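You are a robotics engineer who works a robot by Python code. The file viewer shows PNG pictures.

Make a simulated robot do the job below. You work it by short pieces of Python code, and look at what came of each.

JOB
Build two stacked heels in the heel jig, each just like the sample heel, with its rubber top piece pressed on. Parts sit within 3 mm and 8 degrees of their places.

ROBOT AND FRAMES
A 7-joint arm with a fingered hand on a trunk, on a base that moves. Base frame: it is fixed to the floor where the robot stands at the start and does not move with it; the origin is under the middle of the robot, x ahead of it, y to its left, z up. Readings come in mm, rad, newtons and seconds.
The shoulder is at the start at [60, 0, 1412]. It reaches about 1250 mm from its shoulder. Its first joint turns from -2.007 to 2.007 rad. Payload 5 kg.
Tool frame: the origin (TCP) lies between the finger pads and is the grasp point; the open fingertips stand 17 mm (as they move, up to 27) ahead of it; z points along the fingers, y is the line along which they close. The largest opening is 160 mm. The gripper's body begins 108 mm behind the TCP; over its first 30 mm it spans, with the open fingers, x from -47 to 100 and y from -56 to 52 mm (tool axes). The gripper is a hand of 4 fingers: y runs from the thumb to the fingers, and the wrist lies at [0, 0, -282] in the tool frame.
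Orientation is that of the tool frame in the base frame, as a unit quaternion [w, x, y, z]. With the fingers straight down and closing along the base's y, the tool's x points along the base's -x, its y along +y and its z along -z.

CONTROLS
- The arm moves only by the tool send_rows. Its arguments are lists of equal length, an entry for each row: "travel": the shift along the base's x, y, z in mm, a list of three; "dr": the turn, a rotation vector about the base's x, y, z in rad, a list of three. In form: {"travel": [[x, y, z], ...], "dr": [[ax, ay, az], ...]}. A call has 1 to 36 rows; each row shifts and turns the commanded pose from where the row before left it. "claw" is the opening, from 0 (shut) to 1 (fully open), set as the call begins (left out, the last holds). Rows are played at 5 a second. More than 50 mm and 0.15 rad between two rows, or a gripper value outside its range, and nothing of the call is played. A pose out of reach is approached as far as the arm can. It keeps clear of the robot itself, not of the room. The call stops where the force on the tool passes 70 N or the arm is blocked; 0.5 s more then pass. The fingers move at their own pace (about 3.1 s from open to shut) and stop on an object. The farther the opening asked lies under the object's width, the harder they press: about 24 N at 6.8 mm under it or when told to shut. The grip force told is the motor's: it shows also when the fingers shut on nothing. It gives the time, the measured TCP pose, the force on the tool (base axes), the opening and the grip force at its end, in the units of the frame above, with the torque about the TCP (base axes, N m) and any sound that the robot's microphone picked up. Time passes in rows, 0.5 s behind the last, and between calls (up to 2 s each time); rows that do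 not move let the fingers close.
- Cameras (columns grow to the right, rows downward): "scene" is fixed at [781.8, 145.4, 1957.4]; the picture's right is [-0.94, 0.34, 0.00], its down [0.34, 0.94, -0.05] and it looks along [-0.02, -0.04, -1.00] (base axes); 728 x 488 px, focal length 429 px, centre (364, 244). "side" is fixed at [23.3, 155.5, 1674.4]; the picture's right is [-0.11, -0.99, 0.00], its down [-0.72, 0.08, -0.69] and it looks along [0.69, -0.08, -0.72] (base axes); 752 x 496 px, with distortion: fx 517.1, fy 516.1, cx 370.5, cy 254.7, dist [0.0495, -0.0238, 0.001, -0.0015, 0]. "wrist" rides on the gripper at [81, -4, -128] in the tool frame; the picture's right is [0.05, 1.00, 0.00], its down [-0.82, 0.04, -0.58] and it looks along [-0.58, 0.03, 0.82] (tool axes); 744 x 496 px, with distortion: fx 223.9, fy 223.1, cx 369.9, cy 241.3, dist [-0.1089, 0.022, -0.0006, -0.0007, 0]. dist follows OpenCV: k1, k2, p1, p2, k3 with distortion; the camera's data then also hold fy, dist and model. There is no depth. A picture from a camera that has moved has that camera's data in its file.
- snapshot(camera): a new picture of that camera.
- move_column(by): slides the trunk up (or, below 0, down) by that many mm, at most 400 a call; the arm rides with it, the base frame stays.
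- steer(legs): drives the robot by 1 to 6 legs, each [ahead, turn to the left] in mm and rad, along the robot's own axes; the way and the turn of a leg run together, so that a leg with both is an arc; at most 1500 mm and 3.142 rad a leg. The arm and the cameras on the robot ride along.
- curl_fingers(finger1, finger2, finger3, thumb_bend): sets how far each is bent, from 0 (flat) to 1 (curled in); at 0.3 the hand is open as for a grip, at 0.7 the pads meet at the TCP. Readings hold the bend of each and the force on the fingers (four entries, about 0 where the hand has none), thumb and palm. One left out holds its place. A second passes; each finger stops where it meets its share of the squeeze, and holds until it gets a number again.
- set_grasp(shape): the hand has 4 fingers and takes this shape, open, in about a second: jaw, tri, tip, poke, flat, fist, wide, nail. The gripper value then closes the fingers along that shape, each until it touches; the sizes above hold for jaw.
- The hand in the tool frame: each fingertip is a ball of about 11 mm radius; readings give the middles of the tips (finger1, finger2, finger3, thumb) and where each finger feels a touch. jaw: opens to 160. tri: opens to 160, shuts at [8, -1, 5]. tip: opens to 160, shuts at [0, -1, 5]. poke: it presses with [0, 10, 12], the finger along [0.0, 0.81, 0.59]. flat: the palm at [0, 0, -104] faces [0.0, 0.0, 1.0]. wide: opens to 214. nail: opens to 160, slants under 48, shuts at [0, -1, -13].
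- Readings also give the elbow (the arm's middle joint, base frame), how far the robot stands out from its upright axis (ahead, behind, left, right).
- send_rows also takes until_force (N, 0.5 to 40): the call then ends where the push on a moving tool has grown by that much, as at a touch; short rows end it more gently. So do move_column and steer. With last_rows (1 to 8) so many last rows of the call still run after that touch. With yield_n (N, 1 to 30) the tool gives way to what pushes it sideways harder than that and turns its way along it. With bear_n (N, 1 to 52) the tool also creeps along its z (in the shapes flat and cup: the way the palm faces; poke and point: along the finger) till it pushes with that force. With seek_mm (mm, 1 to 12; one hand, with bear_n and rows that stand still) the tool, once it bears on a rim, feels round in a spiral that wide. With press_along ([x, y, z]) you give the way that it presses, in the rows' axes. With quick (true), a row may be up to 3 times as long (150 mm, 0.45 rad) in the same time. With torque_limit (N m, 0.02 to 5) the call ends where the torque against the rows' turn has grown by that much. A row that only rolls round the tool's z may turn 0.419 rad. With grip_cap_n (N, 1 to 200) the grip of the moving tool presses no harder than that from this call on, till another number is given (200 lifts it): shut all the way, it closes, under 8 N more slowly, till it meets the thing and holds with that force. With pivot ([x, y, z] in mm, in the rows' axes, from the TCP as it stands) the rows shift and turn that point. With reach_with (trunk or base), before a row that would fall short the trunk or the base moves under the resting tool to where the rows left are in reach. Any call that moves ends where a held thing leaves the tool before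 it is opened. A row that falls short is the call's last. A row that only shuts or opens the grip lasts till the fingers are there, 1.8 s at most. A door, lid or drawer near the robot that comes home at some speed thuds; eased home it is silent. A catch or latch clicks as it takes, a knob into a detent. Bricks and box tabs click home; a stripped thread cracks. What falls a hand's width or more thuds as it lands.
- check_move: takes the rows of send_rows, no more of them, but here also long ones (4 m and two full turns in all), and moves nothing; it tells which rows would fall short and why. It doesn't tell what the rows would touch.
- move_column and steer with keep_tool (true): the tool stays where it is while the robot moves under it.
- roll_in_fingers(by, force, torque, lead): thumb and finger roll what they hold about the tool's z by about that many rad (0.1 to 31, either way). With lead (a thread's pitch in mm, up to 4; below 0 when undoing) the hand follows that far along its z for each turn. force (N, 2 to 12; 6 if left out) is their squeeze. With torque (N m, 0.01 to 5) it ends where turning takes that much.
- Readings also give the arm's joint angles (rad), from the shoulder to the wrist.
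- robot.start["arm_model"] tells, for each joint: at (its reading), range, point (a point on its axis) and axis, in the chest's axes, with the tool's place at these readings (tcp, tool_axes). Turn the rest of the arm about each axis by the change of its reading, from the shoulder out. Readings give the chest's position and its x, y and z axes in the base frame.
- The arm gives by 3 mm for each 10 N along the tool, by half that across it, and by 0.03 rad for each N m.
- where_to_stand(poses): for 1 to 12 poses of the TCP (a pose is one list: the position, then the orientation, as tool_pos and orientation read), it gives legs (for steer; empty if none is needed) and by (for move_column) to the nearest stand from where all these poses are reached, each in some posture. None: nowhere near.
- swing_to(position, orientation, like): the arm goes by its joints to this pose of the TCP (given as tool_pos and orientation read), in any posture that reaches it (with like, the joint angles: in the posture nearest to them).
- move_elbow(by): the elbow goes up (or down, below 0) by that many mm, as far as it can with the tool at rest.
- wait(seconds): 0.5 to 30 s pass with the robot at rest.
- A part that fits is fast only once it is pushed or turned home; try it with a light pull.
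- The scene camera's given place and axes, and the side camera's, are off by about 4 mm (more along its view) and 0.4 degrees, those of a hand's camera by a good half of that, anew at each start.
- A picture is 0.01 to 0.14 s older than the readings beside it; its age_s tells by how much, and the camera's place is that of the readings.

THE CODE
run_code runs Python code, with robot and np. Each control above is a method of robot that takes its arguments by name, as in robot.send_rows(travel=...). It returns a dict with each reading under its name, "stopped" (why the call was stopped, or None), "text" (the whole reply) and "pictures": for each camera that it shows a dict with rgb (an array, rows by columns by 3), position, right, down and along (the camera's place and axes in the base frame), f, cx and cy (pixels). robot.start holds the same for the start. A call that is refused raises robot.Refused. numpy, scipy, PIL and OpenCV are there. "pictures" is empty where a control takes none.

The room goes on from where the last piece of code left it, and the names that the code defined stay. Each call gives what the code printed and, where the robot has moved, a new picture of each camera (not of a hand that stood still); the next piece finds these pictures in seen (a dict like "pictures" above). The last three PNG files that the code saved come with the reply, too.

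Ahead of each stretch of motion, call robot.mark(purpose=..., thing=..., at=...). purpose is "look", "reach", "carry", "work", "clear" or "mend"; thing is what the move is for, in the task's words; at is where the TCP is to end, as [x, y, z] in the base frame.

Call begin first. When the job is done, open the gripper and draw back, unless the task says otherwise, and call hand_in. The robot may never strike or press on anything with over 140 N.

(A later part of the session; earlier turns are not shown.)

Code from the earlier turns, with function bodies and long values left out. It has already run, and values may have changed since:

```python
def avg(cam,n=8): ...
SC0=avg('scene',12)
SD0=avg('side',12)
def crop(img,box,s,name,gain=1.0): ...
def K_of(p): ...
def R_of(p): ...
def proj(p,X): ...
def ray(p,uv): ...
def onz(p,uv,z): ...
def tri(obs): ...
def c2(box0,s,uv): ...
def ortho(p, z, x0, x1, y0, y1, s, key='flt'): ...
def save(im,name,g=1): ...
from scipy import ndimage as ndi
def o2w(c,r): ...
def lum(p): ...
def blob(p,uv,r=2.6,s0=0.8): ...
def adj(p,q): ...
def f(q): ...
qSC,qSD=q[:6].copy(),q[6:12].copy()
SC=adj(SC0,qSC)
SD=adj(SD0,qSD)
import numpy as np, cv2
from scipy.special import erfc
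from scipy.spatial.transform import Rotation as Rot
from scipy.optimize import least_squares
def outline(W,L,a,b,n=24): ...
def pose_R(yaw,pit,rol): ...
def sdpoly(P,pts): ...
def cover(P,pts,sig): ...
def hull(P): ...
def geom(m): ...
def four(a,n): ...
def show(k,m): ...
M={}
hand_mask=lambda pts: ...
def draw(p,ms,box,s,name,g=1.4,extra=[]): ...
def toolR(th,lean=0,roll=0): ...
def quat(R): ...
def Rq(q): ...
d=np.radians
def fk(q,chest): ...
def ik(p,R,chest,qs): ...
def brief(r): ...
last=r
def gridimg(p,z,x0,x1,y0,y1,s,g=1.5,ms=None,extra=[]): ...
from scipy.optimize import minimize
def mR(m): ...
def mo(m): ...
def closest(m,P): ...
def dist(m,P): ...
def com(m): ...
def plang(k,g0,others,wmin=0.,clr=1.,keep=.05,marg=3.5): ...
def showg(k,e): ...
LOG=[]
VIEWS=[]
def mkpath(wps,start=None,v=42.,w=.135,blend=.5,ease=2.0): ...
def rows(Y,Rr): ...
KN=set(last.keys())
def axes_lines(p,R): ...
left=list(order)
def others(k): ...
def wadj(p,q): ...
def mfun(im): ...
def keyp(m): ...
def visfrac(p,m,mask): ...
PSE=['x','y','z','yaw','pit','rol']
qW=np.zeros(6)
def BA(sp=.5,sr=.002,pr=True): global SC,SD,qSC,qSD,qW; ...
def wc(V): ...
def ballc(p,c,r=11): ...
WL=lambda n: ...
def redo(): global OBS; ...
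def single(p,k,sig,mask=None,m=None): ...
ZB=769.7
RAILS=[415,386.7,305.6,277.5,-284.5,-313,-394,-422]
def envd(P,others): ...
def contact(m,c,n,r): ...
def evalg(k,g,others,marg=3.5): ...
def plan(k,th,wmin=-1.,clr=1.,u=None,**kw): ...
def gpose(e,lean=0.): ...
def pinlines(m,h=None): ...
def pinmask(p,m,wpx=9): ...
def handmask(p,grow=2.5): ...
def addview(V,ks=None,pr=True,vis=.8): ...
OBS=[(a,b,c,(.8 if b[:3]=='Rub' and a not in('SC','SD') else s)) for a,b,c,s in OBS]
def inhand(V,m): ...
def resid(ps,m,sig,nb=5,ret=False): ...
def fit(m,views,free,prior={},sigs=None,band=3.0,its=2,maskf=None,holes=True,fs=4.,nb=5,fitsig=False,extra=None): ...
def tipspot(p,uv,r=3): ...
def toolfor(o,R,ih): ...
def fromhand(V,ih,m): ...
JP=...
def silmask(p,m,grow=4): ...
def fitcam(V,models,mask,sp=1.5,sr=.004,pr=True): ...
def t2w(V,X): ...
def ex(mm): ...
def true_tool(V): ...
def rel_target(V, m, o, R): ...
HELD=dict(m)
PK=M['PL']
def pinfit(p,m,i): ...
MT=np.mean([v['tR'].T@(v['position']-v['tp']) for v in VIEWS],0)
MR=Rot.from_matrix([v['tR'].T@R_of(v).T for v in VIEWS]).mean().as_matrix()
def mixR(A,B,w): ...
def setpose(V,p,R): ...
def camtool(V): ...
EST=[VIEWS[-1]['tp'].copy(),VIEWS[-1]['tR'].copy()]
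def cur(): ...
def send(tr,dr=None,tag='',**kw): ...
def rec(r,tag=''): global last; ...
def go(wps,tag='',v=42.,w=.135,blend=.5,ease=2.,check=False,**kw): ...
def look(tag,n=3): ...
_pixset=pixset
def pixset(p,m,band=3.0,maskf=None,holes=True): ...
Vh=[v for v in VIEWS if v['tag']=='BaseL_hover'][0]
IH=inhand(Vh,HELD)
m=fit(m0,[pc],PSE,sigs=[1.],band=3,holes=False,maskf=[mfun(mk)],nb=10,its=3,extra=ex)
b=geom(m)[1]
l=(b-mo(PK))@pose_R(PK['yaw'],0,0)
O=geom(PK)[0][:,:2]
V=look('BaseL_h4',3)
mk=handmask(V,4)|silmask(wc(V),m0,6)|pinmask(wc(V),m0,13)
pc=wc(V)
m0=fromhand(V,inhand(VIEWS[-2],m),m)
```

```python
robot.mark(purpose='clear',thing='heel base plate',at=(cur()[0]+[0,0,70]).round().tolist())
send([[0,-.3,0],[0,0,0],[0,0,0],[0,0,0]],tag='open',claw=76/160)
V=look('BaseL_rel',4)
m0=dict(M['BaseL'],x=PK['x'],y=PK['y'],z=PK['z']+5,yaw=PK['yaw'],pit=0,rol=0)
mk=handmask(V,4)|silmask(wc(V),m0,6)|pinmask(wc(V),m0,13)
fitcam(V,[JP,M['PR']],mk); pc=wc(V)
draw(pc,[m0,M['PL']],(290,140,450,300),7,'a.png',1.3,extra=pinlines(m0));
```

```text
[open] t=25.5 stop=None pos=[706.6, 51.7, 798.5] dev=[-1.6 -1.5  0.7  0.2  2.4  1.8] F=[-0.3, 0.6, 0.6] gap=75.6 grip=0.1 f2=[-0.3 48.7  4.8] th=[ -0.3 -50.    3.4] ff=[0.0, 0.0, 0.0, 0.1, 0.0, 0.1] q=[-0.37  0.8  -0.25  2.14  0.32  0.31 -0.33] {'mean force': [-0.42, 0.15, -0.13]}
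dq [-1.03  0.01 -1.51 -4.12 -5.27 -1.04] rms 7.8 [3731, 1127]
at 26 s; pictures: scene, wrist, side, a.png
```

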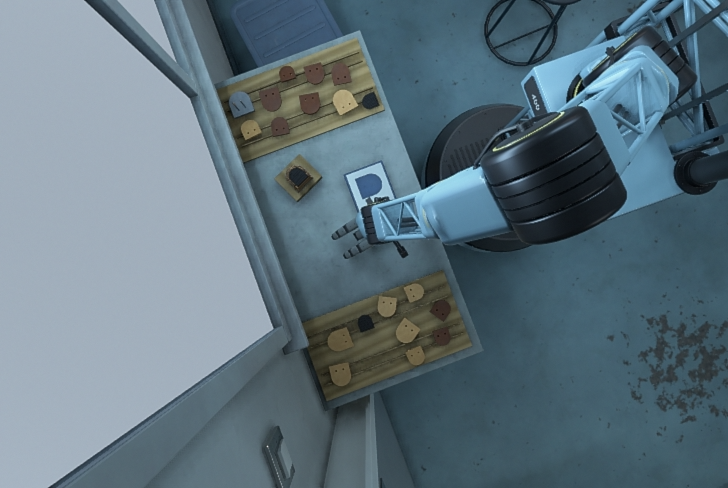

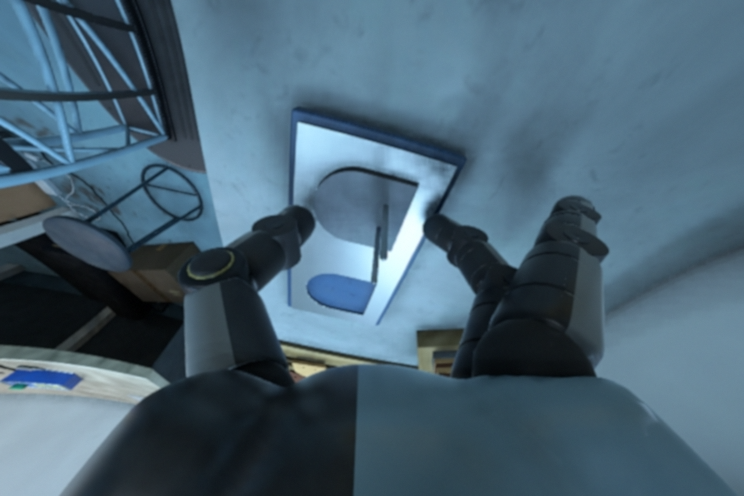

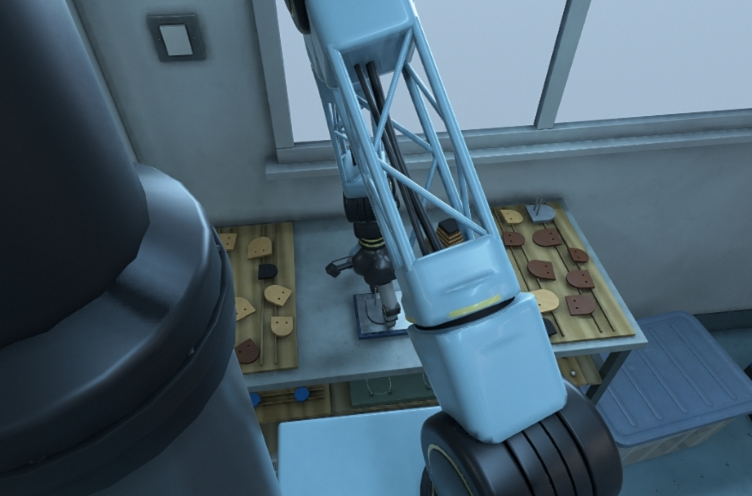

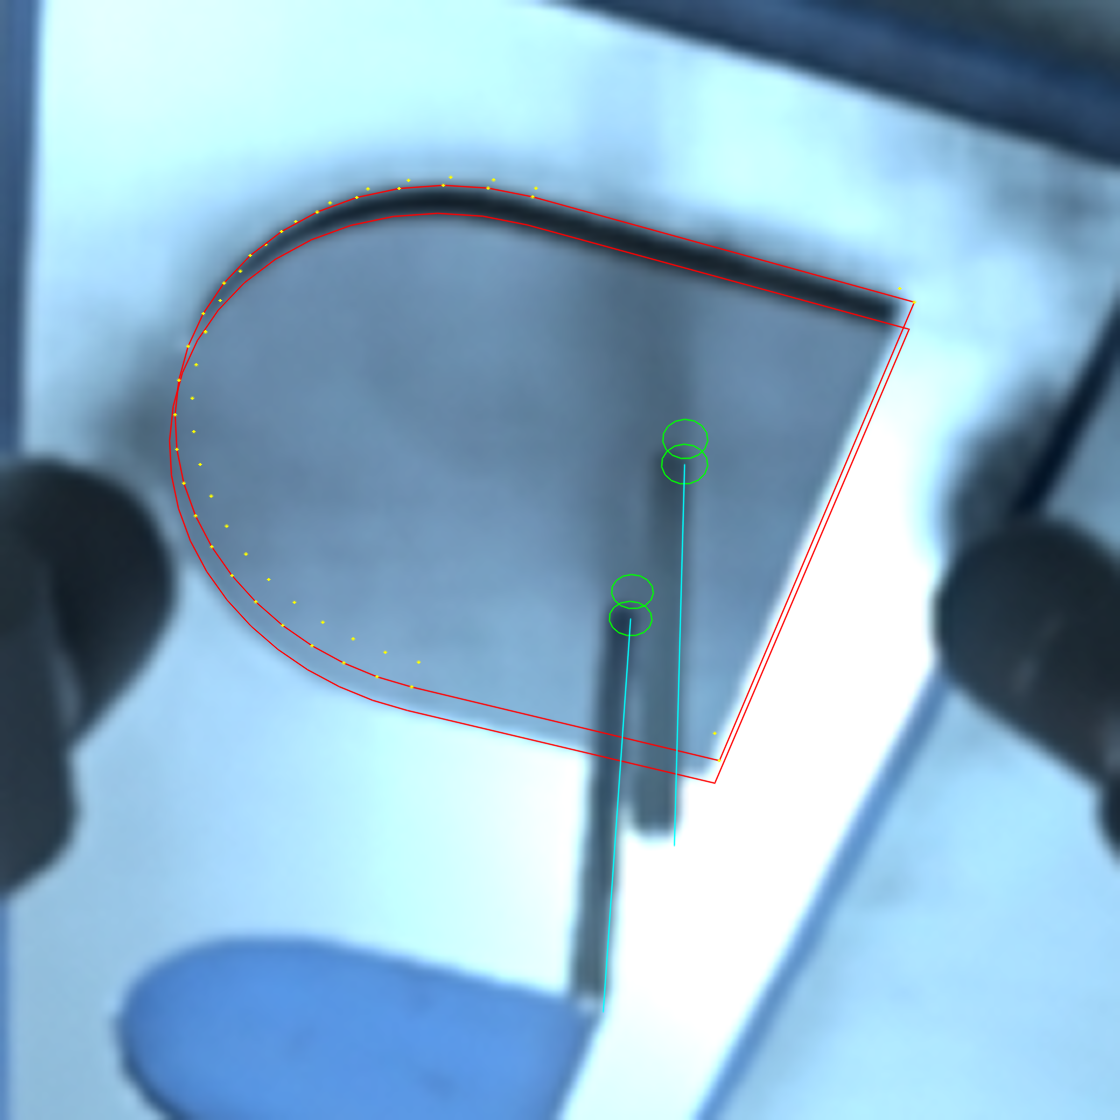

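```python
def pinedges(p,m,i,hs=np.arange(10,50,2.),rp=1.5):
    L=pinlines(m)[i]; ax=(L[1]-L[0])/np.linalg.norm(L[1]-L[0]); g=(np.clip(lum(p),1,255)/100)**1.6; out=[]
    for h in hs:
        X=L[0]+ax*h; c=proj(p,X)[0]; t=proj(p,X+ax)[0]-c; t/=np.linalg.norm(t); n=np.array([t[1],-t[0]])
        w=rp*223.5/((X-p['position'])@p['along']); s=np.arange(-w-4.5,w+4.51,.25)
        pr=np.mean([ndi.map_coordinates(g,(c+np.outer(s,n)+t*o).T[::-1],order=3,prefilter=False) for o in(-.7,0,.7)],0)
        E=lambda x:.5*erfc(-x/1.5)
        def f(q):
            a=E(s-q[0]+q[1]);b=E(s-q[0]-q[1]); A=np.c_[1-a,a-b,b]; return A@np.linalg.lstsq(A,pr,rcond=None)[0]-pr
        r=min((least_squares(f,[x0,w],bounds=([-4,w*.7],[4,w*1.4])) for x0 in(-2,0,2)),key=lambda r:r.cost)
        out.append((h,*(c+n*r.x[0]),r.x[0],r.x[1]/w*rp,np.sqrt(2*r.cost/len(s))/max(np.ptp(pr),1e-3)))
    return np.array(out)
m1=dict(m0); m1['x']-=1.4
for i in (0,1): print(pinedges(pc,m1,i)[:,[0,3,4,5]].T)
tips=c2((290,140),7,[(652,838),(588,1003)])
ex=lambda mm:((proj(pc,[L[1] for L in pinlines(mm,53.3)])-np.array(tips))/.3).ravel()
mk=handmask(V)|pinmask(pc,m1)
m=fit(m1,[pc],PSE,sigs=[1.],band=3,holes=False,maskf=[mfun(mk)],nb=10,its=3,extra=ex,prior={'z':(None,1)}); show('fit',m); print(ex(m))
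```

```text
[[10.   12.   14.   16.   18.   20.   22.   24.   26.   28.   30.   32.   34.   36.   38.   40.   42.   44.   46.   48.  ]
 [ 0.14  0.1   0.07  0.14  0.22  0.4   0.11 -0.13 -0.28 -0.36 -0.5  -0.54 -0.57 -0.57 -0.57 -0.55 -0.45 -0.16 -0.17  0.81]
 [ 1.83  1.81  1.82  1.81  1.79  1.72  1.98  2.1   2.1   2.1   2.1   2.1   2.1   2.1   2.1   2.1   2.1   2.1   2.1   1.43]
 [ 0.02  0.01  0.01  0.01  0.02  0.02  0.02  0.02  0.03  0.03  0.03  0.04  0.04  0.07  0.09  0.1   0.09  0.07  0.06  0.03]]
[[10.   12.   14.   16.   18.   20.   22.   24.   26.   28.   30.   32.   34.   36.   38.   40.   42.   44.   46.   48.  ]
 [-0.22 -0.38 -0.47 -0.46 -0.36 -0.31 -0.31 -0.32 -0.6  -0.71 -0.71 -0.45 -0.02  0.2   0.29  0.3   0.28  0.26  0.09  0.03]
 [ 1.5   1.33  1.25  1.27  1.32  1.39  1.59  1.51  1.29  1.24  1.16  1.24  1.58  1.8   1.86  1.88  1.81  1.85  1.88  1.82]
 [ 0.02  0.03  0.05  0.06  0.05  0.05  0.03  0.02  0.02  0.02  0.05  0.06  0.04  0.02  0.01  0.01  0.01  0.01  0.01  0.01]]
fit x=716.1 y=53.1 z=783.6 W=60.1 L=66.7 a=15.8 t=9.0 yaw=-179.0 pit=0.2 rol=-0.5 e=1.00 rms=3.3 [1.]
[2.28 3.69 0.59 2.74]
at 26 s; pictures: none, as the robot has not moved
```

```python
HEEL={'L':[dict(m,pit=0,rol=0)],'R':[]}
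print('sill',tri([(SC,c2((250,290),9,(522,502))),(SD,c2((240,120),9,(232,478)))])[0],tri([(SC,c2((250,290),9,(315,580))),(SD,c2((240,120),9,(232,340)))])[0])
RF,RT=9.3,10.5
def zb(P): return ZB+np.where(P[:,1]<0,.4,0)
ZB=769.6
def envd(P,others):
    P=np.atleast_2d(P); out={'board':P[:,2]-zb(P)}
    out['rail']=np.min([np.hypot(P[:,1]-(y+.0113*(P[:,0]-600)),P[:,2]-zb(P)-3.4)-3.4 for y in RAILS],0)
    for k in others:
        if np.linalg.norm(mo(M[k])-P[0])<160: out[k]=dist(M[k],P)
    return out
def evalg(k,g,others,marg=3.5,lean=0.,zref=None):
    m=M[k]; R=mR(m); c=mo(m)+R@np.array(g[:3]); n=R@np.array([np.cos(g[3])*np.cos(g[4]),np.sin(g[3])*np.cos(g[4]),np.sin(g[4])])
    z=-R[:,2] if zref is None else np.array(zref,float); z=z-n*(z@n); z/=np.linalg.norm(z)
    Rt=np.c_[np.cross(n,z),n,z]@Rot.from_euler('Y',d(lean)).as_matrix(); x=Rt[:,0]; z=Rt[:,2]
    b1,p1,s1=contact(m,c+z,n,RF); b2,p2,s2=contact(m,c-1.3*z,-n,RT); ln=(p1-p2)/max(np.linalg.norm(p1-p2),1e-6)
    a1=np.degrees(np.arccos(np.clip((b1-p1)@ln/RF,-1,1))); a2=np.degrees(np.arccos(np.clip(-(b2-p2)@ln/RT,-1,1)))
    P=np.array([b1,b2]+[b1+2*n+10*z+x*s for s in(-5,0,5)]+[b2-3.5*n+12.5*z+x*s for s in(-6,0,6)]+[b1+n*9-z*11,b2-n*9-z*13]); sg=np.array([1,-1,1,1,1,-1,-1,-1,1,-1])
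    rr=np.tile([RF,RT,1,1,1,1,1,1,11,12],2); P=np.r_[P,P+np.outer(sg,n)*marg]
    cl={a:(v-rr).min() for a,v in envd(P,others).items()}
    e=com(m)-p1; off=np.linalg.norm((e-ln*(e@ln))[:2])
    w=[((b-mo(m))@R)[2] for b in (b1,b2)]; low=((P[:10]-mo(m))@R[:,2]-rr[:10]); low=[low[sg>0].min(),low[sg<0].min()]
    return dict(b1=b1,b2=b2,n=n,z=z,R=Rt,c=c+n*(s1-s2)/2,ang=(a1,a2),cl=cl,off=off,w=w,low=low,gap=s1+s2,g=np.array(g),p1=p1,p2=p2)
def plan(k,th,wmin=-1.,clr=.8,u=None,lean=0.,marg=3.5,keep=.05,zref=None,tiltw=.1,offw=9.,g0=None):
    yv=toolR(d(th))[:,1]; l=yv@mR(M[k]); a=np.arctan2(l[1],l[0]); oth=others(k)
    g0=np.array(g0 if g0 is not None else [u if u is not None else (10 if abs(np.cos(a))>.7 else 6),0,3,a,0],float); sc=np.array([3,3,1,.1,.05])
    def cost(x):
        e=evalg(k,g0+x*sc,oth,marg,lean,zref)
        return (max(e['ang'])/13)**2+.3*(min(e['ang'])/13)**2+sum(4*max(0,clr-v)**2 for v in e['cl'].values())+(e['off']/offw)**2+sum(max(0,wmin-w)**2*.5 for w in e['w'])+(e['g'][4]/tiltw)**2+keep*(x[3]**2+x[0]**2+x[1]**2)
    s=minimize(cost,np.zeros(5),method='Nelder-Mead',options=dict(initial_simplex=np.r_[np.zeros((1,5)),np.eye(5)],maxfev=400,xatol=.02,fatol=.003))
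    e=evalg(k,g0+s.x*sc,oth,marg,lean,zref); e['cost']=s.fun; showg(k,e); return e
def showg(k,e):
    g=e['g']; print(k,f"cost {e['cost']:.1f} uvw",g[:3].round(1),'dir',np.degrees(g[3:]).round(0),'ang',np.round(e['ang']),'w',np.round(e['w'],1),'low',np.round(e['low'],1),f"off {e['off']:.0f} gap {e['gap']:.1f} th {np.degrees(np.arctan2(e['R'][1,0],e['R'][0,0])):.0f}",{a:round(float(v),1) for a,v in e['cl'].items() if v<4})
TM=np.array([0,-.9,5.0])
def gpose(e): return e['c']-e['R']@TM,e['R']
def claw(real): return (real-4.)/160
# hand hull points (tool frame) and the room's near parts
HP=np.array([[x,y,z] for x in(-47,47) for y in(-57,55) for z in(-108,-135,-160)]+[[-62,y,z] for y in(-12,12) for z in(-135,-150,-168)]+[[102,y,z] for y in(-18,10) for z in(-118,-145)]
  +[[x,y*1.,z] for x in(-42,42) for y,z in((136,-14),(110,-48),(85,-80))]+[[x,-92,-50] for x in(-14,14)]+[[r*np.cos(a),r*np.sin(a),z] for a in np.arange(0,6.28,.785) for r,z in((36,-185),(42,-215),(52,-245),(58,-282))])
def roomclear(p,R):
    P=p+HP@R.T; sx=970+.0113*(280-P[:,1])*0
    def box(lo,hi): return np.linalg.norm(np.maximum(np.maximum(np.array(lo)-P,P-np.array(hi)),0),axis=1).min()
    return dict(sill=box([969,-1200,941],[1030,284,969]),wall=(1024-P[:,0]).min(),frame=box([999,-1200,969],[1030,256,2000]),sample=box([838,-182,760],[908,-95,855]))
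e=plan('BaseR',181,wmin=2.5,lean=-26,marg=3); gp,gR=gpose(e); print(gp,gR,roomclear(gp,gR))
p,R=cur()
wps=[(p+[0,0,75],R),([770,-190,925],toolR(d(150),d(-12))),(gp-gR[:,2]*95,gR),(gp-gR[:,2]*35,gR)]
def pathclear(wps,**kw):
    Y,Rr=mkpath(wps,**kw); C=[roomclear(y,r) for y,r in zip(Y,Rr.as_matrix())]; return len(Y)-1,{k:round(float(min(c[k] for c in C))) for k in C[0]}
print(pathclear(wps,blend=.8))
```

```text
sill [976.02 279.32 958.7 ] [1032.51  280.17  959.59]
BaseR cost 1.4 uvw [11.8  0.3  2. ] dir [182.   1.] ang [12. 12.] w [1.9 2.1] low [-10.2 -12.8] off 0 gap 66.3 th -178 {'T7': 0.9}
[ 961.43 -392.17  793.58] [[-0.9  -0.05  0.44]
 [-0.04  1.    0.03]
 [-0.44  0.01 -0.9 ]] {'sill': np.float64(10.607503741826122), 'wall': np.float64(37.18981035603406), 'frame': np.float64(48.78527874680285), 'sample': np.float64(76.32538301035895)}
(18, {'sill': 26, 'wall': 53, 'frame': 56, 'sample': 42})
at 26 s; pictures: none, as the robot has not moved
```

```python
def roomclear(p,R):
    P=p+HP@R.T
    def box(lo,hi): return np.linalg.norm(np.maximum(np.maximum(np.array(lo)-P,P-np.array(hi)),0),axis=1).min()
    return dict(sill=box([973,-1200,931],[1030,283,965]),wall=(1027-P[:,0]).min(),frame=box([1002,-1200,960],[1030,256,2000]),sample=box([838,-182,760],[908,-95,855]))
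print(roomclear(gp,gR))
robot.mark(purpose='reach',thing='second heel base plate',at=gp.round().tolist())
go(wps,'to BaseR',blend=.8,check=True,claw=claw(72.6))
V=look('BaseR',4)
addview(V,[k for k in left if M[k]['y']<0],vis=.75)
draw(wc(V),[M[k] for k in left if M[k]['y']<0],(150,20,600,330),3,'a.png',1.3,extra=pinlines(M['BaseR']));
```

```text
{'sill': np.float64(14.607503741826122), 'wall': np.float64(40.18981035603406), 'frame': np.float64(47.190792495960544), 'sample': np.float64(76.32538301035895)}
[to BaseR] t=29.6 stop=None pos=[944.3, -396.8, 824.2] dev=[-1.8 -3.6 -0.8  6.8 -0.9 -2.5] F=[0.2, -0.6, 0.6] gap=68.3 grip=0.1 f2=[-0.3 44.9  5.8] th=[ -0.3 -46.6   4.2] ff=[0.1, 0.0, 0.0, 0.1, 0.0, 0.0] q=[ 0.89  1.05  0.46  1.55 -0.3   0.26 -2.04] {}
BaseR BaseR [ 2.3 -0.9  0.8] [ 0.   0.5 -0.3] 2.6 60.1 66.7
BaseR B4 [ 2.4 -0.7  1. ] [-0.4 -0.1 -0.3] 2.4 55.8 61.4
BaseR T7 [ 1.1 -1.1  1.7] [-0.3  0.6 -0.5] 3.1 49.1 53.4
BaseR B3 [ 1.7 -1.4  1.3] [ 0.1 -0.2 -1.3] 4.6 46.9 50.7
code9:22: RuntimeWarning: invalid value encountered in cast
  tr=lambda X:(((proj(p,X)-box[:2]+.5)*s-.5)*16).astype(np.int32)
at 30 s; pictures: scene, wrist, side, a.png
```

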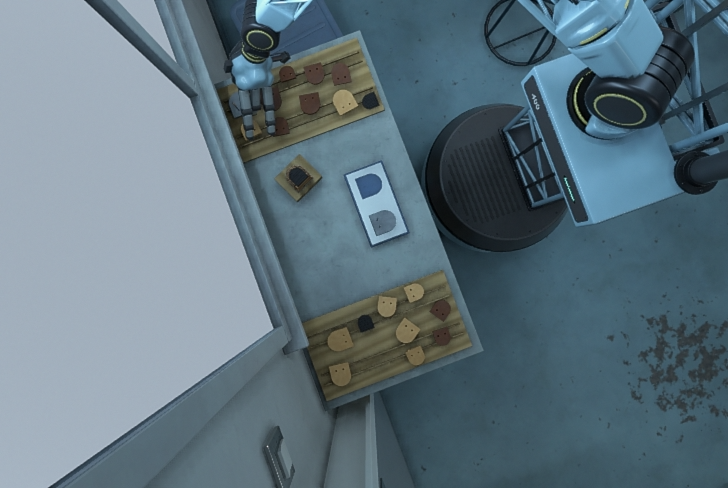

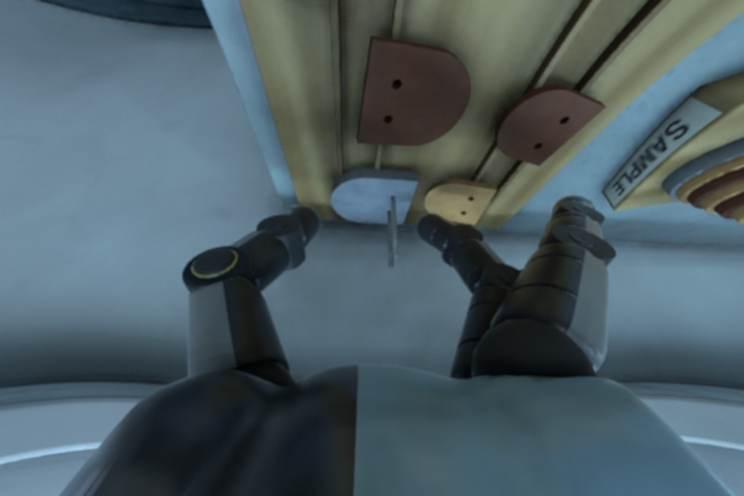

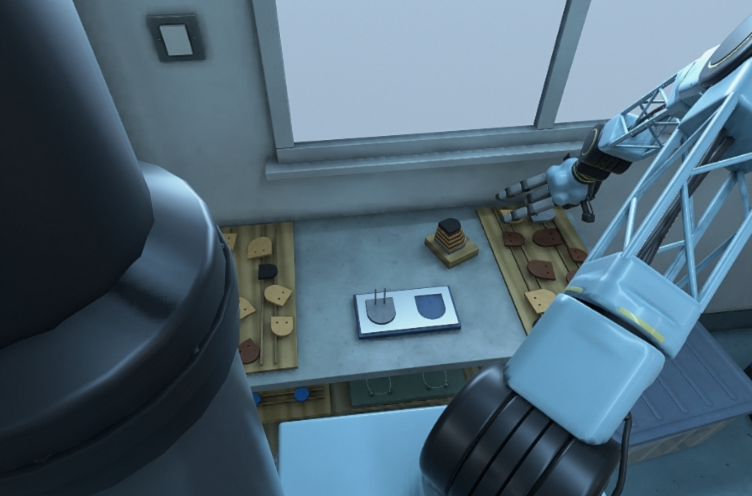

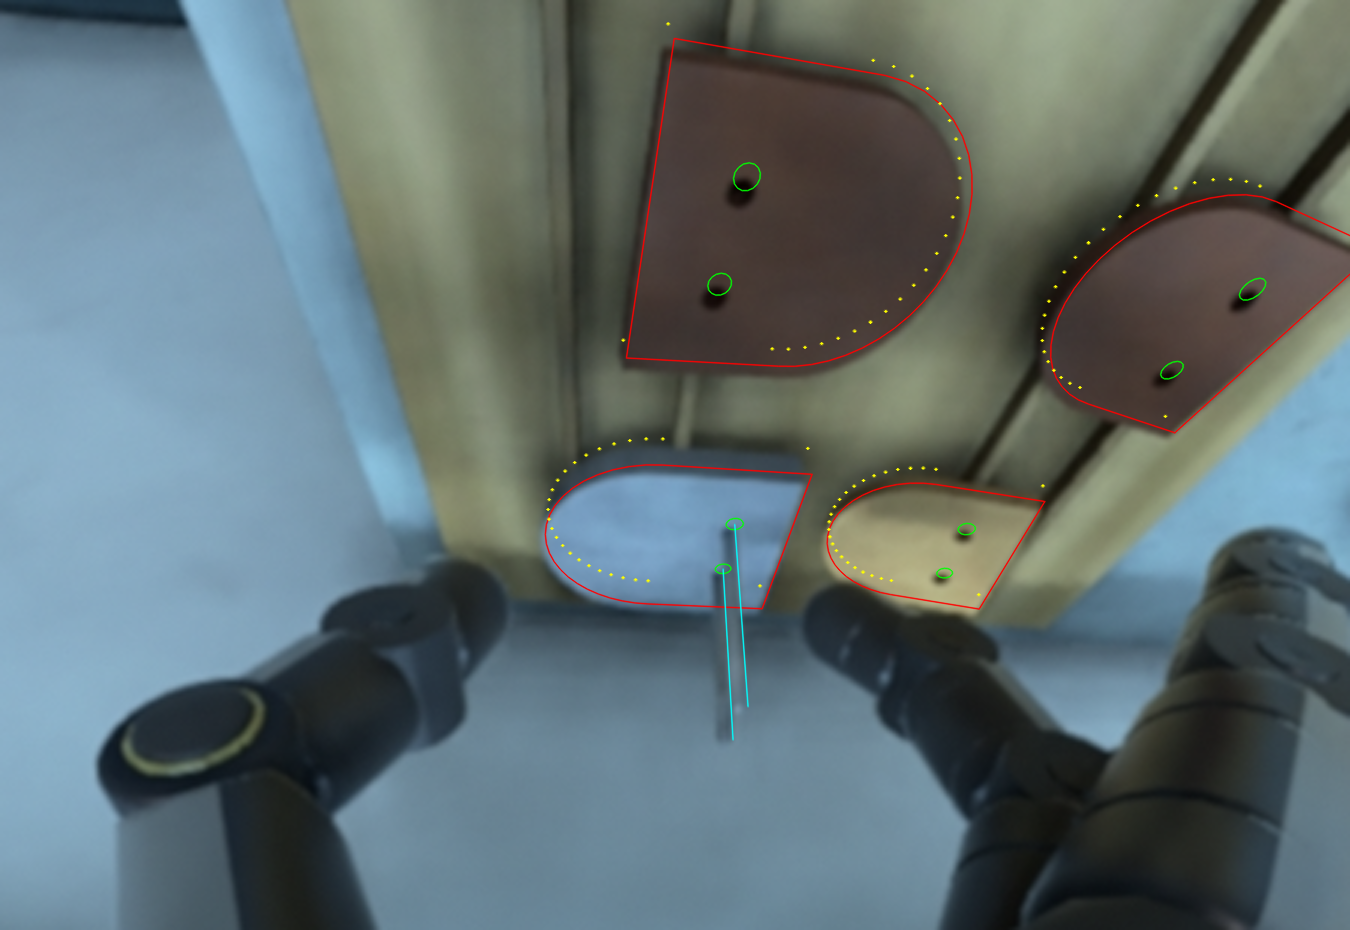

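```python
keepP={k:dict(M[k]) for k in('PL','PR')}
def BA2(**kw):
    global JP
    old=(mo(M['PL'])+mo(M['PR']))/2; sv={k:dict(M[k]) for k in('PL','PR')}
    BA(**kw); sh=(mo(M['PL'])+mo(M['PR']))/2-old
    for k in sv: M[k]=sv[k]
    for m_ in [M['PL'],M['PR'],JP]+HEEL['L']+HEEL['R']:
        m_['x']+=sh[0];m_['y']+=sh[1];m_['z']+=sh[2]
    print('jig shift',sh)
BA2(sp=.7,sr=.003)
for k in('BaseR','T7','B4','B3'): show(k,M[k])
print({k:round(M[k]['z'],1) for k in('T1','B1','T8','B3','B7','B2','BaseR','RubL','PL','PR')})
draw(wc(V),[M[k] for k in('BaseR','T7','B4','B3')],(300,130,540,290),6,'a.png',1.3,extra=pinlines(M['BaseR']));
```

```text
qSC [ 1.53  2.89  4.36 -1.5  -6.64 -0.91] qSD [ 5.32 -1.2  -4.85 -2.08 -0.46 -4.66]
qW [ 1.2   3.39 -1.45  2.11 -1.78  5.16] +- [0.97 1.15 1.34 2.02 1.66 2.  ]
   start2 [-0.15  0.09 -0.28  0.57  2.03  0.55] rms 0.15
   overjig [ 0.34  0.08  0.12 -1.47  0.06 -1.42] rms 0.19
   BaseL [ 0.15  0.13  0.19 -0.71 -0.25  1.67] rms 0.32
   start [ 0.35 -0.02 -0.11  0.23 -0.3   1.96] rms 0.19
   BaseL_grip [-0.51 -0.71  0.22 -1.85 -0.19  0.43] rms 0.73
   BaseR [-0.57  0.34 -0.13  0.33  0.24 -0.09] rms 0.09
bad [('BaseL', 'RubL', 1.2), ('BaseL_grip', 'RubL', 2.2)]
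jig shift [ 0.89 -0.23  2.3 ]
BaseR x=963.9 y=-375.6 z=789.6 W=60.1 L=66.7 a=15.8 t=9.0 yaw=-89.0 pit=-0.3 rol=-0.1 e=1.00 rms=3.8 [0.4 0.5]
T7 x=961.6 y=-307.8 z=786.6 W=49.1 L=53.4 a=15.8 t=5.9 yaw=-82.2 pit=12.5 rol=1.8 e=1.00 rms=2.9 [0.4 0.5]
B4 x=880.1 y=-389.5 z=785.4 W=55.8 L=61.4 a=15.8 t=5.9 yaw=85.6 pit=8.8 rol=0.2 e=1.00 rms=4.4 [0.4 0.5]
B3 x=884.3 y=-287.3 z=785.7 W=46.9 L=50.7 a=15.8 t=5.9 yaw=-98.8 pit=0.3 rol=0.3 e=1.00 rms=3.9 [0.4 0.5]
{'T1': np.float64(785.1), 'B1': np.float64(784.8), 'T8': np.float64(785.0), 'B3': np.float64(785.7), 'B7': np.float64(784.9), 'B2': np.float64(777.6), 'BaseR': np.float64(789.6), 'RubL': np.float64(787.0), 'PL': np.float64(781.2), 'PR': np.float64(781.3)}
at 30 s; pictures: a.png
```

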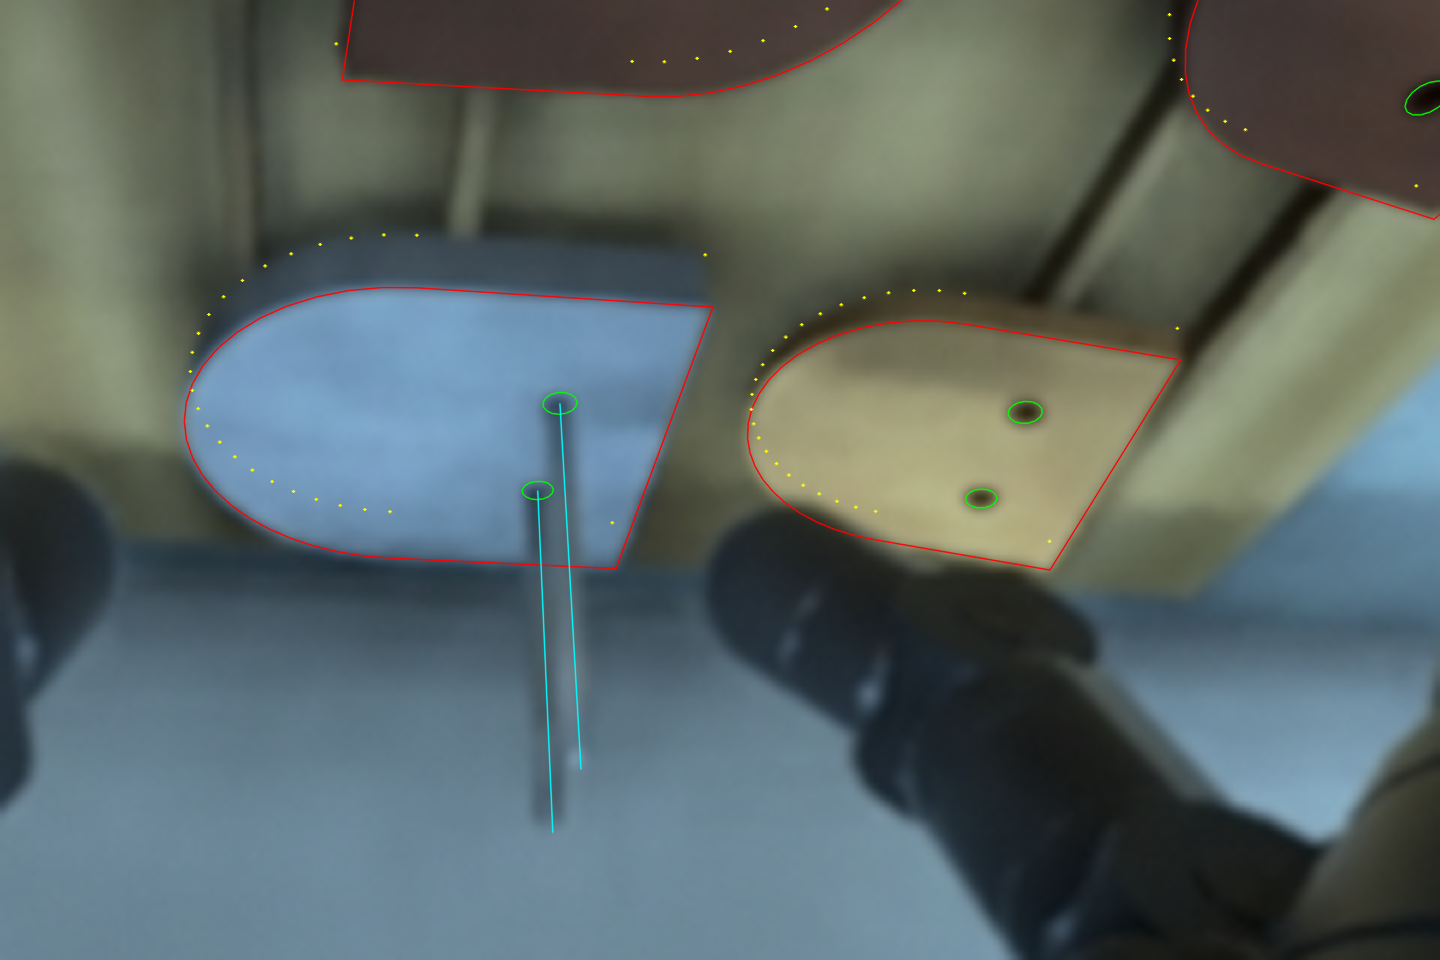

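```python
def mount(q):
    R=MR.T; return MT+R.T@q[:3],(Rot.from_rotvec(q[3:6]).as_matrix()@R)
def t2c(q,X): o,R=mount(q); return R@(np.array(X,float)-o)
def c2t(q,X): o,R=mount(q); return o+R.T@X
TIE=[(t2c(np.array([.56,2.41,.03,-.00021,-.00276,.00472]),[0,0,8]),np.array([0,-1.,8.4]),np.array([1.5,.5,.4]))]
def BA(sp=.9,sr=.003,pr=True):
    global qSC,qSD,qW,SC,SD
    ks=sorted({o[1] for o in OBS}); vs=[V for V in VIEWS if any(o[0]==V['tag'] for o in OBS)]
    x0=np.r_[qSC,qSD,qW,np.concatenate([V.get('dq',np.zeros(6)) for V in vs]),np.concatenate([[M[k][a] for a in PSE] for k in ks])]
    nv=len(vs); o2=18+6*nv; vi={V['tag']:i for i,V in enumerate(vs)}
    def unpack(x):
        C={'SC':adj(SC0,x[:6]),'SD':adj(SD0,x[6:12])}
        for i,V in enumerate(vs): C[V['tag']]=adj(wadj(V,x[12:18]),x[18+6*i:24+6*i])
        return C,{k:dict(M[k],**dict(zip(PSE,x[o2+6*i:o2+6*i+6]))) for i,k in enumerate(ks)}
    pw=np.r_[[3,3,4,.005,.005,.005]*2,[2,2,2.5,.004,.004,.004],[sp,sp,sp,sr,sr,sr]*nv]
    def f(x):
        C,MM=unpack(x); KP={k:keyp(m) for k,m in MM.items()}
        return np.concatenate([((proj(C[c],KP[k])-uv)/s).ravel() for c,k,uv,s in OBS]+[x[:o2]/pw]+[[MM[k]['pit']/.003,MM[k]['rol']/.003] if k[0]=='P' else [0,0] for k in ks]+[(c2t(x[12:18],a)-b)/s for a,b,s in TIE])
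    from scipy.sparse import lil_matrix
    n=8*len(OBS); J=lil_matrix((n+o2+2*len(ks)+3*len(TIE),len(x0)),dtype=int)
    for j,(c,k,uv,s) in enumerate(OBS):
        rr=slice(8*j,8*j+8); i=ks.index(k); J[rr,o2+6*i:o2+6*i+6]=1
        if c=='SC': J[rr,:6]=1
        elif c=='SD': J[rr,6:12]=1
        else: J[rr,12:18]=1; J[rr,18+6*vi[c]:24+6*vi[c]]=1
    for i in range(o2): J[n+i,i]=1
    for i in range(len(ks)): J[n+o2+2*i:n+o2+2*i+2,o2+6*i:o2+6*i+6]=1
    J[n+o2+2*len(ks):,12:18]=1
    from scipy.optimize._numdiff import approx_derivative,group_columns
    J=J.tocsc(); gr=group_columns(J); x=x0.copy()
    for it in range(6):
        r=f(x); Jx=approx_derivative(f,x,method='2-point',abs_step=1e-5,sparsity=(J,gr)).toarray()
        w=np.ones(len(r)); w[:n]=1/np.sqrt(1+(r[:n]/1.5)**2) if it>1 else 1
        Hs=(Jx*w[:,None]**2).T@Jx; x-=np.linalg.solve(Hs,Jx.T@(r*w*w))
    C,MM=unpack(x); qSC,qSD,qW=x[:6],x[6:12],x[12:18]; SC,SD=C['SC'],C['SD']; r=f(x)
    for i,V in enumerate(vs): V['dq']=x[18+6*i:24+6*i]
    sc=np.array([1,1,1,1e3,1e3,1e3])
    if pr:
        print('qW',qW*sc,'tie',r[-3*len(TIE):])
        for V in vs[-6:]: print('  ',V['tag'],V['dq']*sc,'rms',np.std(np.concatenate([r[8*j:8*j+8]*o[3] for j,o in enumerate(OBS) if o[0]==V['tag']])).round(2))
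    for k in ks: M[k].update({a:MM[k][a] for a in PSE})
BA2()
def setZB():
    global ZB
    ZB=np.mean([M[k]['z'] for k in('T1','B1','T8','B3','B7')])-13.2; print('ZB',round(ZB,1),'B2',round(M['B2']['z'],1))
setZB(); RAILS=[415,386.7,305.6,277.5,-284.5,-313,-394,-422]
e=plan('BaseR',181,wmin=1.5,lean=-26,marg=3); gp,gR=gpose(e)
def toread(V,p,R):
    tp,tR=true_tool(V); return p+(V['tp']-tp),V['tR']@tR.T@R
tp,tR=toread(V,gp,gR); print(tp,tp-cur()[0],roomclear(gp,gR))
```

```text
qW [ 0.01  2.11  0.34  1.9  -2.03  6.43] tie [-0.17  0.65 -0.35]
   start2 [-0.16  0.23 -0.31  0.78  1.52  0.75] rms 0.15
   overjig [ 0.48  0.3   0.33 -1.07  0.18 -0.99] rms 0.19
   BaseL [ 0.26 -0.25  0.25 -1.35 -0.37  1.97] rms 0.32
   start [ 0.55 -0.   -0.11  0.29 -0.41  2.09] rms 0.19
   BaseL_grip [-0.41 -1.05  0.32 -1.89 -0.52  0.57] rms 0.73
   BaseR [-1.27  0.76 -0.31  0.63  0.69  0.43] rms 0.09
jig shift [-0.46 -0.69 -2.13]
ZB 769.7 B2 775.4
BaseR cost 0.7 uvw [11.5  0.5  1.4] dir [182.   1.] ang [9. 8.] w [1.4 1.4] low [-10.7 -13.5] off 0 gap 66.5 th -178 {'board': 4.0, 'T7': 0.7}
[ 964.36 -393.84  793.58] [ 20.17   3.04 -30.58] {'sill': np.float64(12.322753032048695), 'wall': np.float64(39.161979474107056), 'frame': np.float64(45.285090065254856), 'sample': np.float64(77.39666213542789)}
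at 30 s; pictures: none, as the robot has not moved
```

```python
go([(tp-tR[:,2]*16+[2,0,0],tR),(tp,tR)],'down',v=10,ease=.5,until_force=2.5)
if not last['stopped']:
    send([[0,0,0]],tag='close',claw=0,grip_cap_n=8)
V=look('BaseR_grip',3); V['dq']=VIEWS[-2]['dq'].copy()
draw(wc(V),[M[k] for k in('BaseR','T7','B4','B3')],(270,130,510,320),5,'a.png',1.3,extra=pinlines(M['BaseR']));
```

```text
[down] t=31.5 stop=None pos=[966.1, -392.2, 793.1] dev=[ 1.7  1.6 -0.5 -0.4 -4.5  1. ] F=[0.4, -0.2, 0.6] gap=68.4 grip=0.1 f2=[-0.3 44.9  5.8] th=[ -0.3 -46.6   4.2] ff=[0.0, 0.0, 0.1, 0.0, 0.2, 0.1] q=[ 0.85  1.12  0.45  1.48 -0.31  0.27 -2.04] {}
[close] t=32.4 stop=None pos=[966.1, -392.0, 793.6] dev=[ 1.2  1.3  0.2 -0.7 -5.1  2.6] F=[-0.1, 0.0, 0.6] gap=60.7 grip=8.2 f2=[ 0.6 41.8  5.4] th=[ -0.5 -44.1   4.7] ff=[0.0, 5.0, 0.0, 0.0, 5.1, 0.1] q=[ 0.85  1.12  0.45  1.48 -0.31  0.27 -2.04] {'mean force': [-0.04, 0.25, 0.52], 'touch': [None, [1.8, 32.9, 9.0], None, [1.2, -34.0, 7.5]]}
at 32 s; pictures: scene, wrist, side, a.png
```

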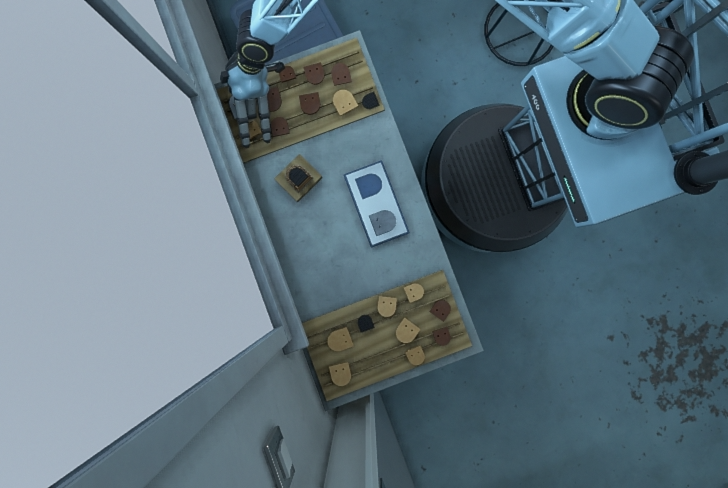

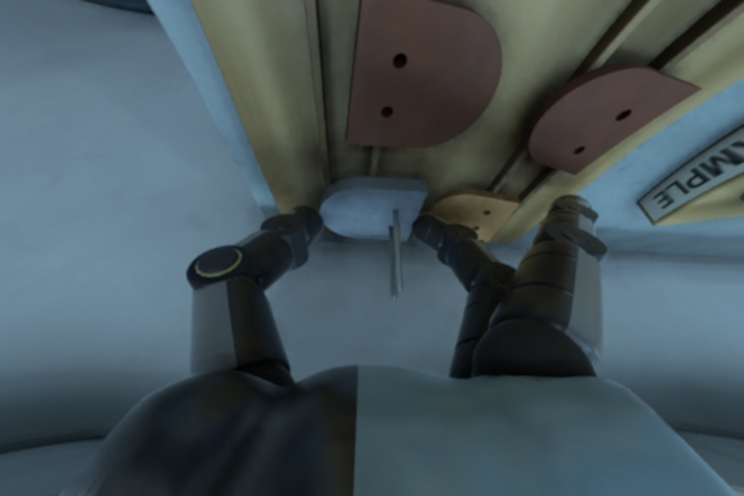

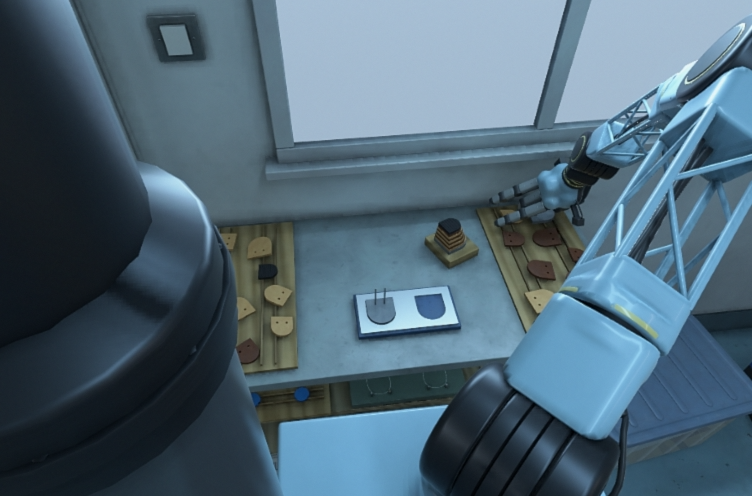

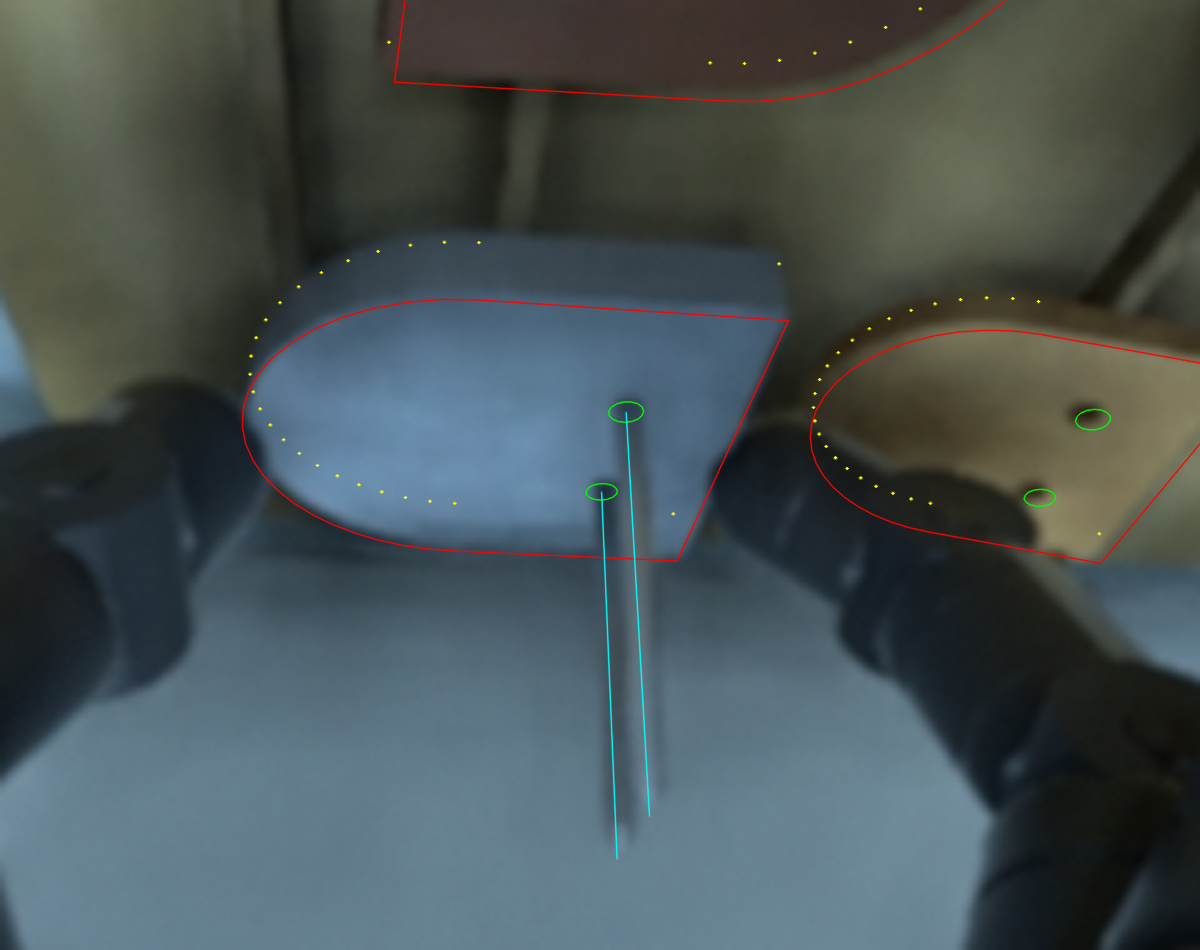

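```python
def touchres(V,mm,s=.7):
    out=[]
    for i in(1,3):
        if V['touch'] and V['touch'][i] is not None: out.append(dist(mm,t2w(V,V['touch'][i]))[0]/s)
    return np.array(out)
pc=wc(V); tips=c2((270,130),5,[(655,797),(620,838)])
ex=lambda mm:((proj(pc,[L[1] for L in pinlines(mm,53.3)])-np.array(tips))/.7).ravel()
m0=dict(M['BaseR']); mk=handmask(V)|pinmask(pc,m0)
m=fit(m0,[pc],PSE,sigs=[1.],band=3.5,holes=False,maskf=[mfun(mk)],nb=10,its=3,extra=ex,prior={'z':(None,1.5)}); show('fit',m); print(ex(m),[(t2w(V,V['touch'][i])-mo(m))@mR(m) for i in(1,3)])
IH=inhand(V,m); HELD=dict(m); PK=M['PR']; Rj=pose_R(PK['yaw'],0,0)
hp,hR=toolfor(mo(PK)+[0,0,9+9],Rj,IH); p,R=cur()
wps=[(p+[-14,0,38],R),([880,-360,870],R),(np.array([740,-190,880]),mixR(R,hR,.7)),(hp+[0,0,35],hR),(hp,hR)]
print(hp,pathclear(wps,blend=.7,v=36))
robot.mark(purpose='carry',thing='second heel base plate',at=(hp-[0,0,8]).round().tolist())
left.remove('BaseR')
go(wps,'carry BaseR',v=36,blend=.7,check=True)
V=look('BaseR_hover',4)
mh=fromhand(V,IH,HELD)
draw(wc(V),[mh,M['PR'],JP]+HEEL['L'],(220,20,520,340),4,'a.png',1.1,extra=pinlines(mh)+pinlines(HEEL['L'][0]));
```

```text
fit x=963.9 y=-375.5 z=786.1 W=60.1 L=66.7 a=15.8 t=9.0 yaw=-87.9 pit=-0.0 rol=0.3 e=1.00 rms=1.7 [1.]
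[-0.92  0.13  0.59  1.66] [array([-16.57,   1.35,  -1.36]), array([50.34,  2.2 , -0.95])]
[702.24 -55.83 804.11] (19, {'sill': 11, 'wall': 37, 'frame': 44, 'sample': 11})
[carry BaseR] t=34.6 stop=stopped in row 9: the held thing left the tool; the commande pos=[836.6, -310.2, 873.5] dev=[-1.5 -1.   0.5  8.2 -7.2  6.6] F=[1.4, 0.2, -0.3] gap=35.9 grip=0.0 f2=[ 0.  26.7  5.7] th=[ -0.2 -32.1   4.2] ff=[0.0, 0.1, 0.0, 0.1, 0.0, 0.1] q=[ 0.66  0.74  0.2   2.01 -0.23 -0.04 -1.6 ] {}
at 36 s; pictures: scene, wrist, side, a.png
```

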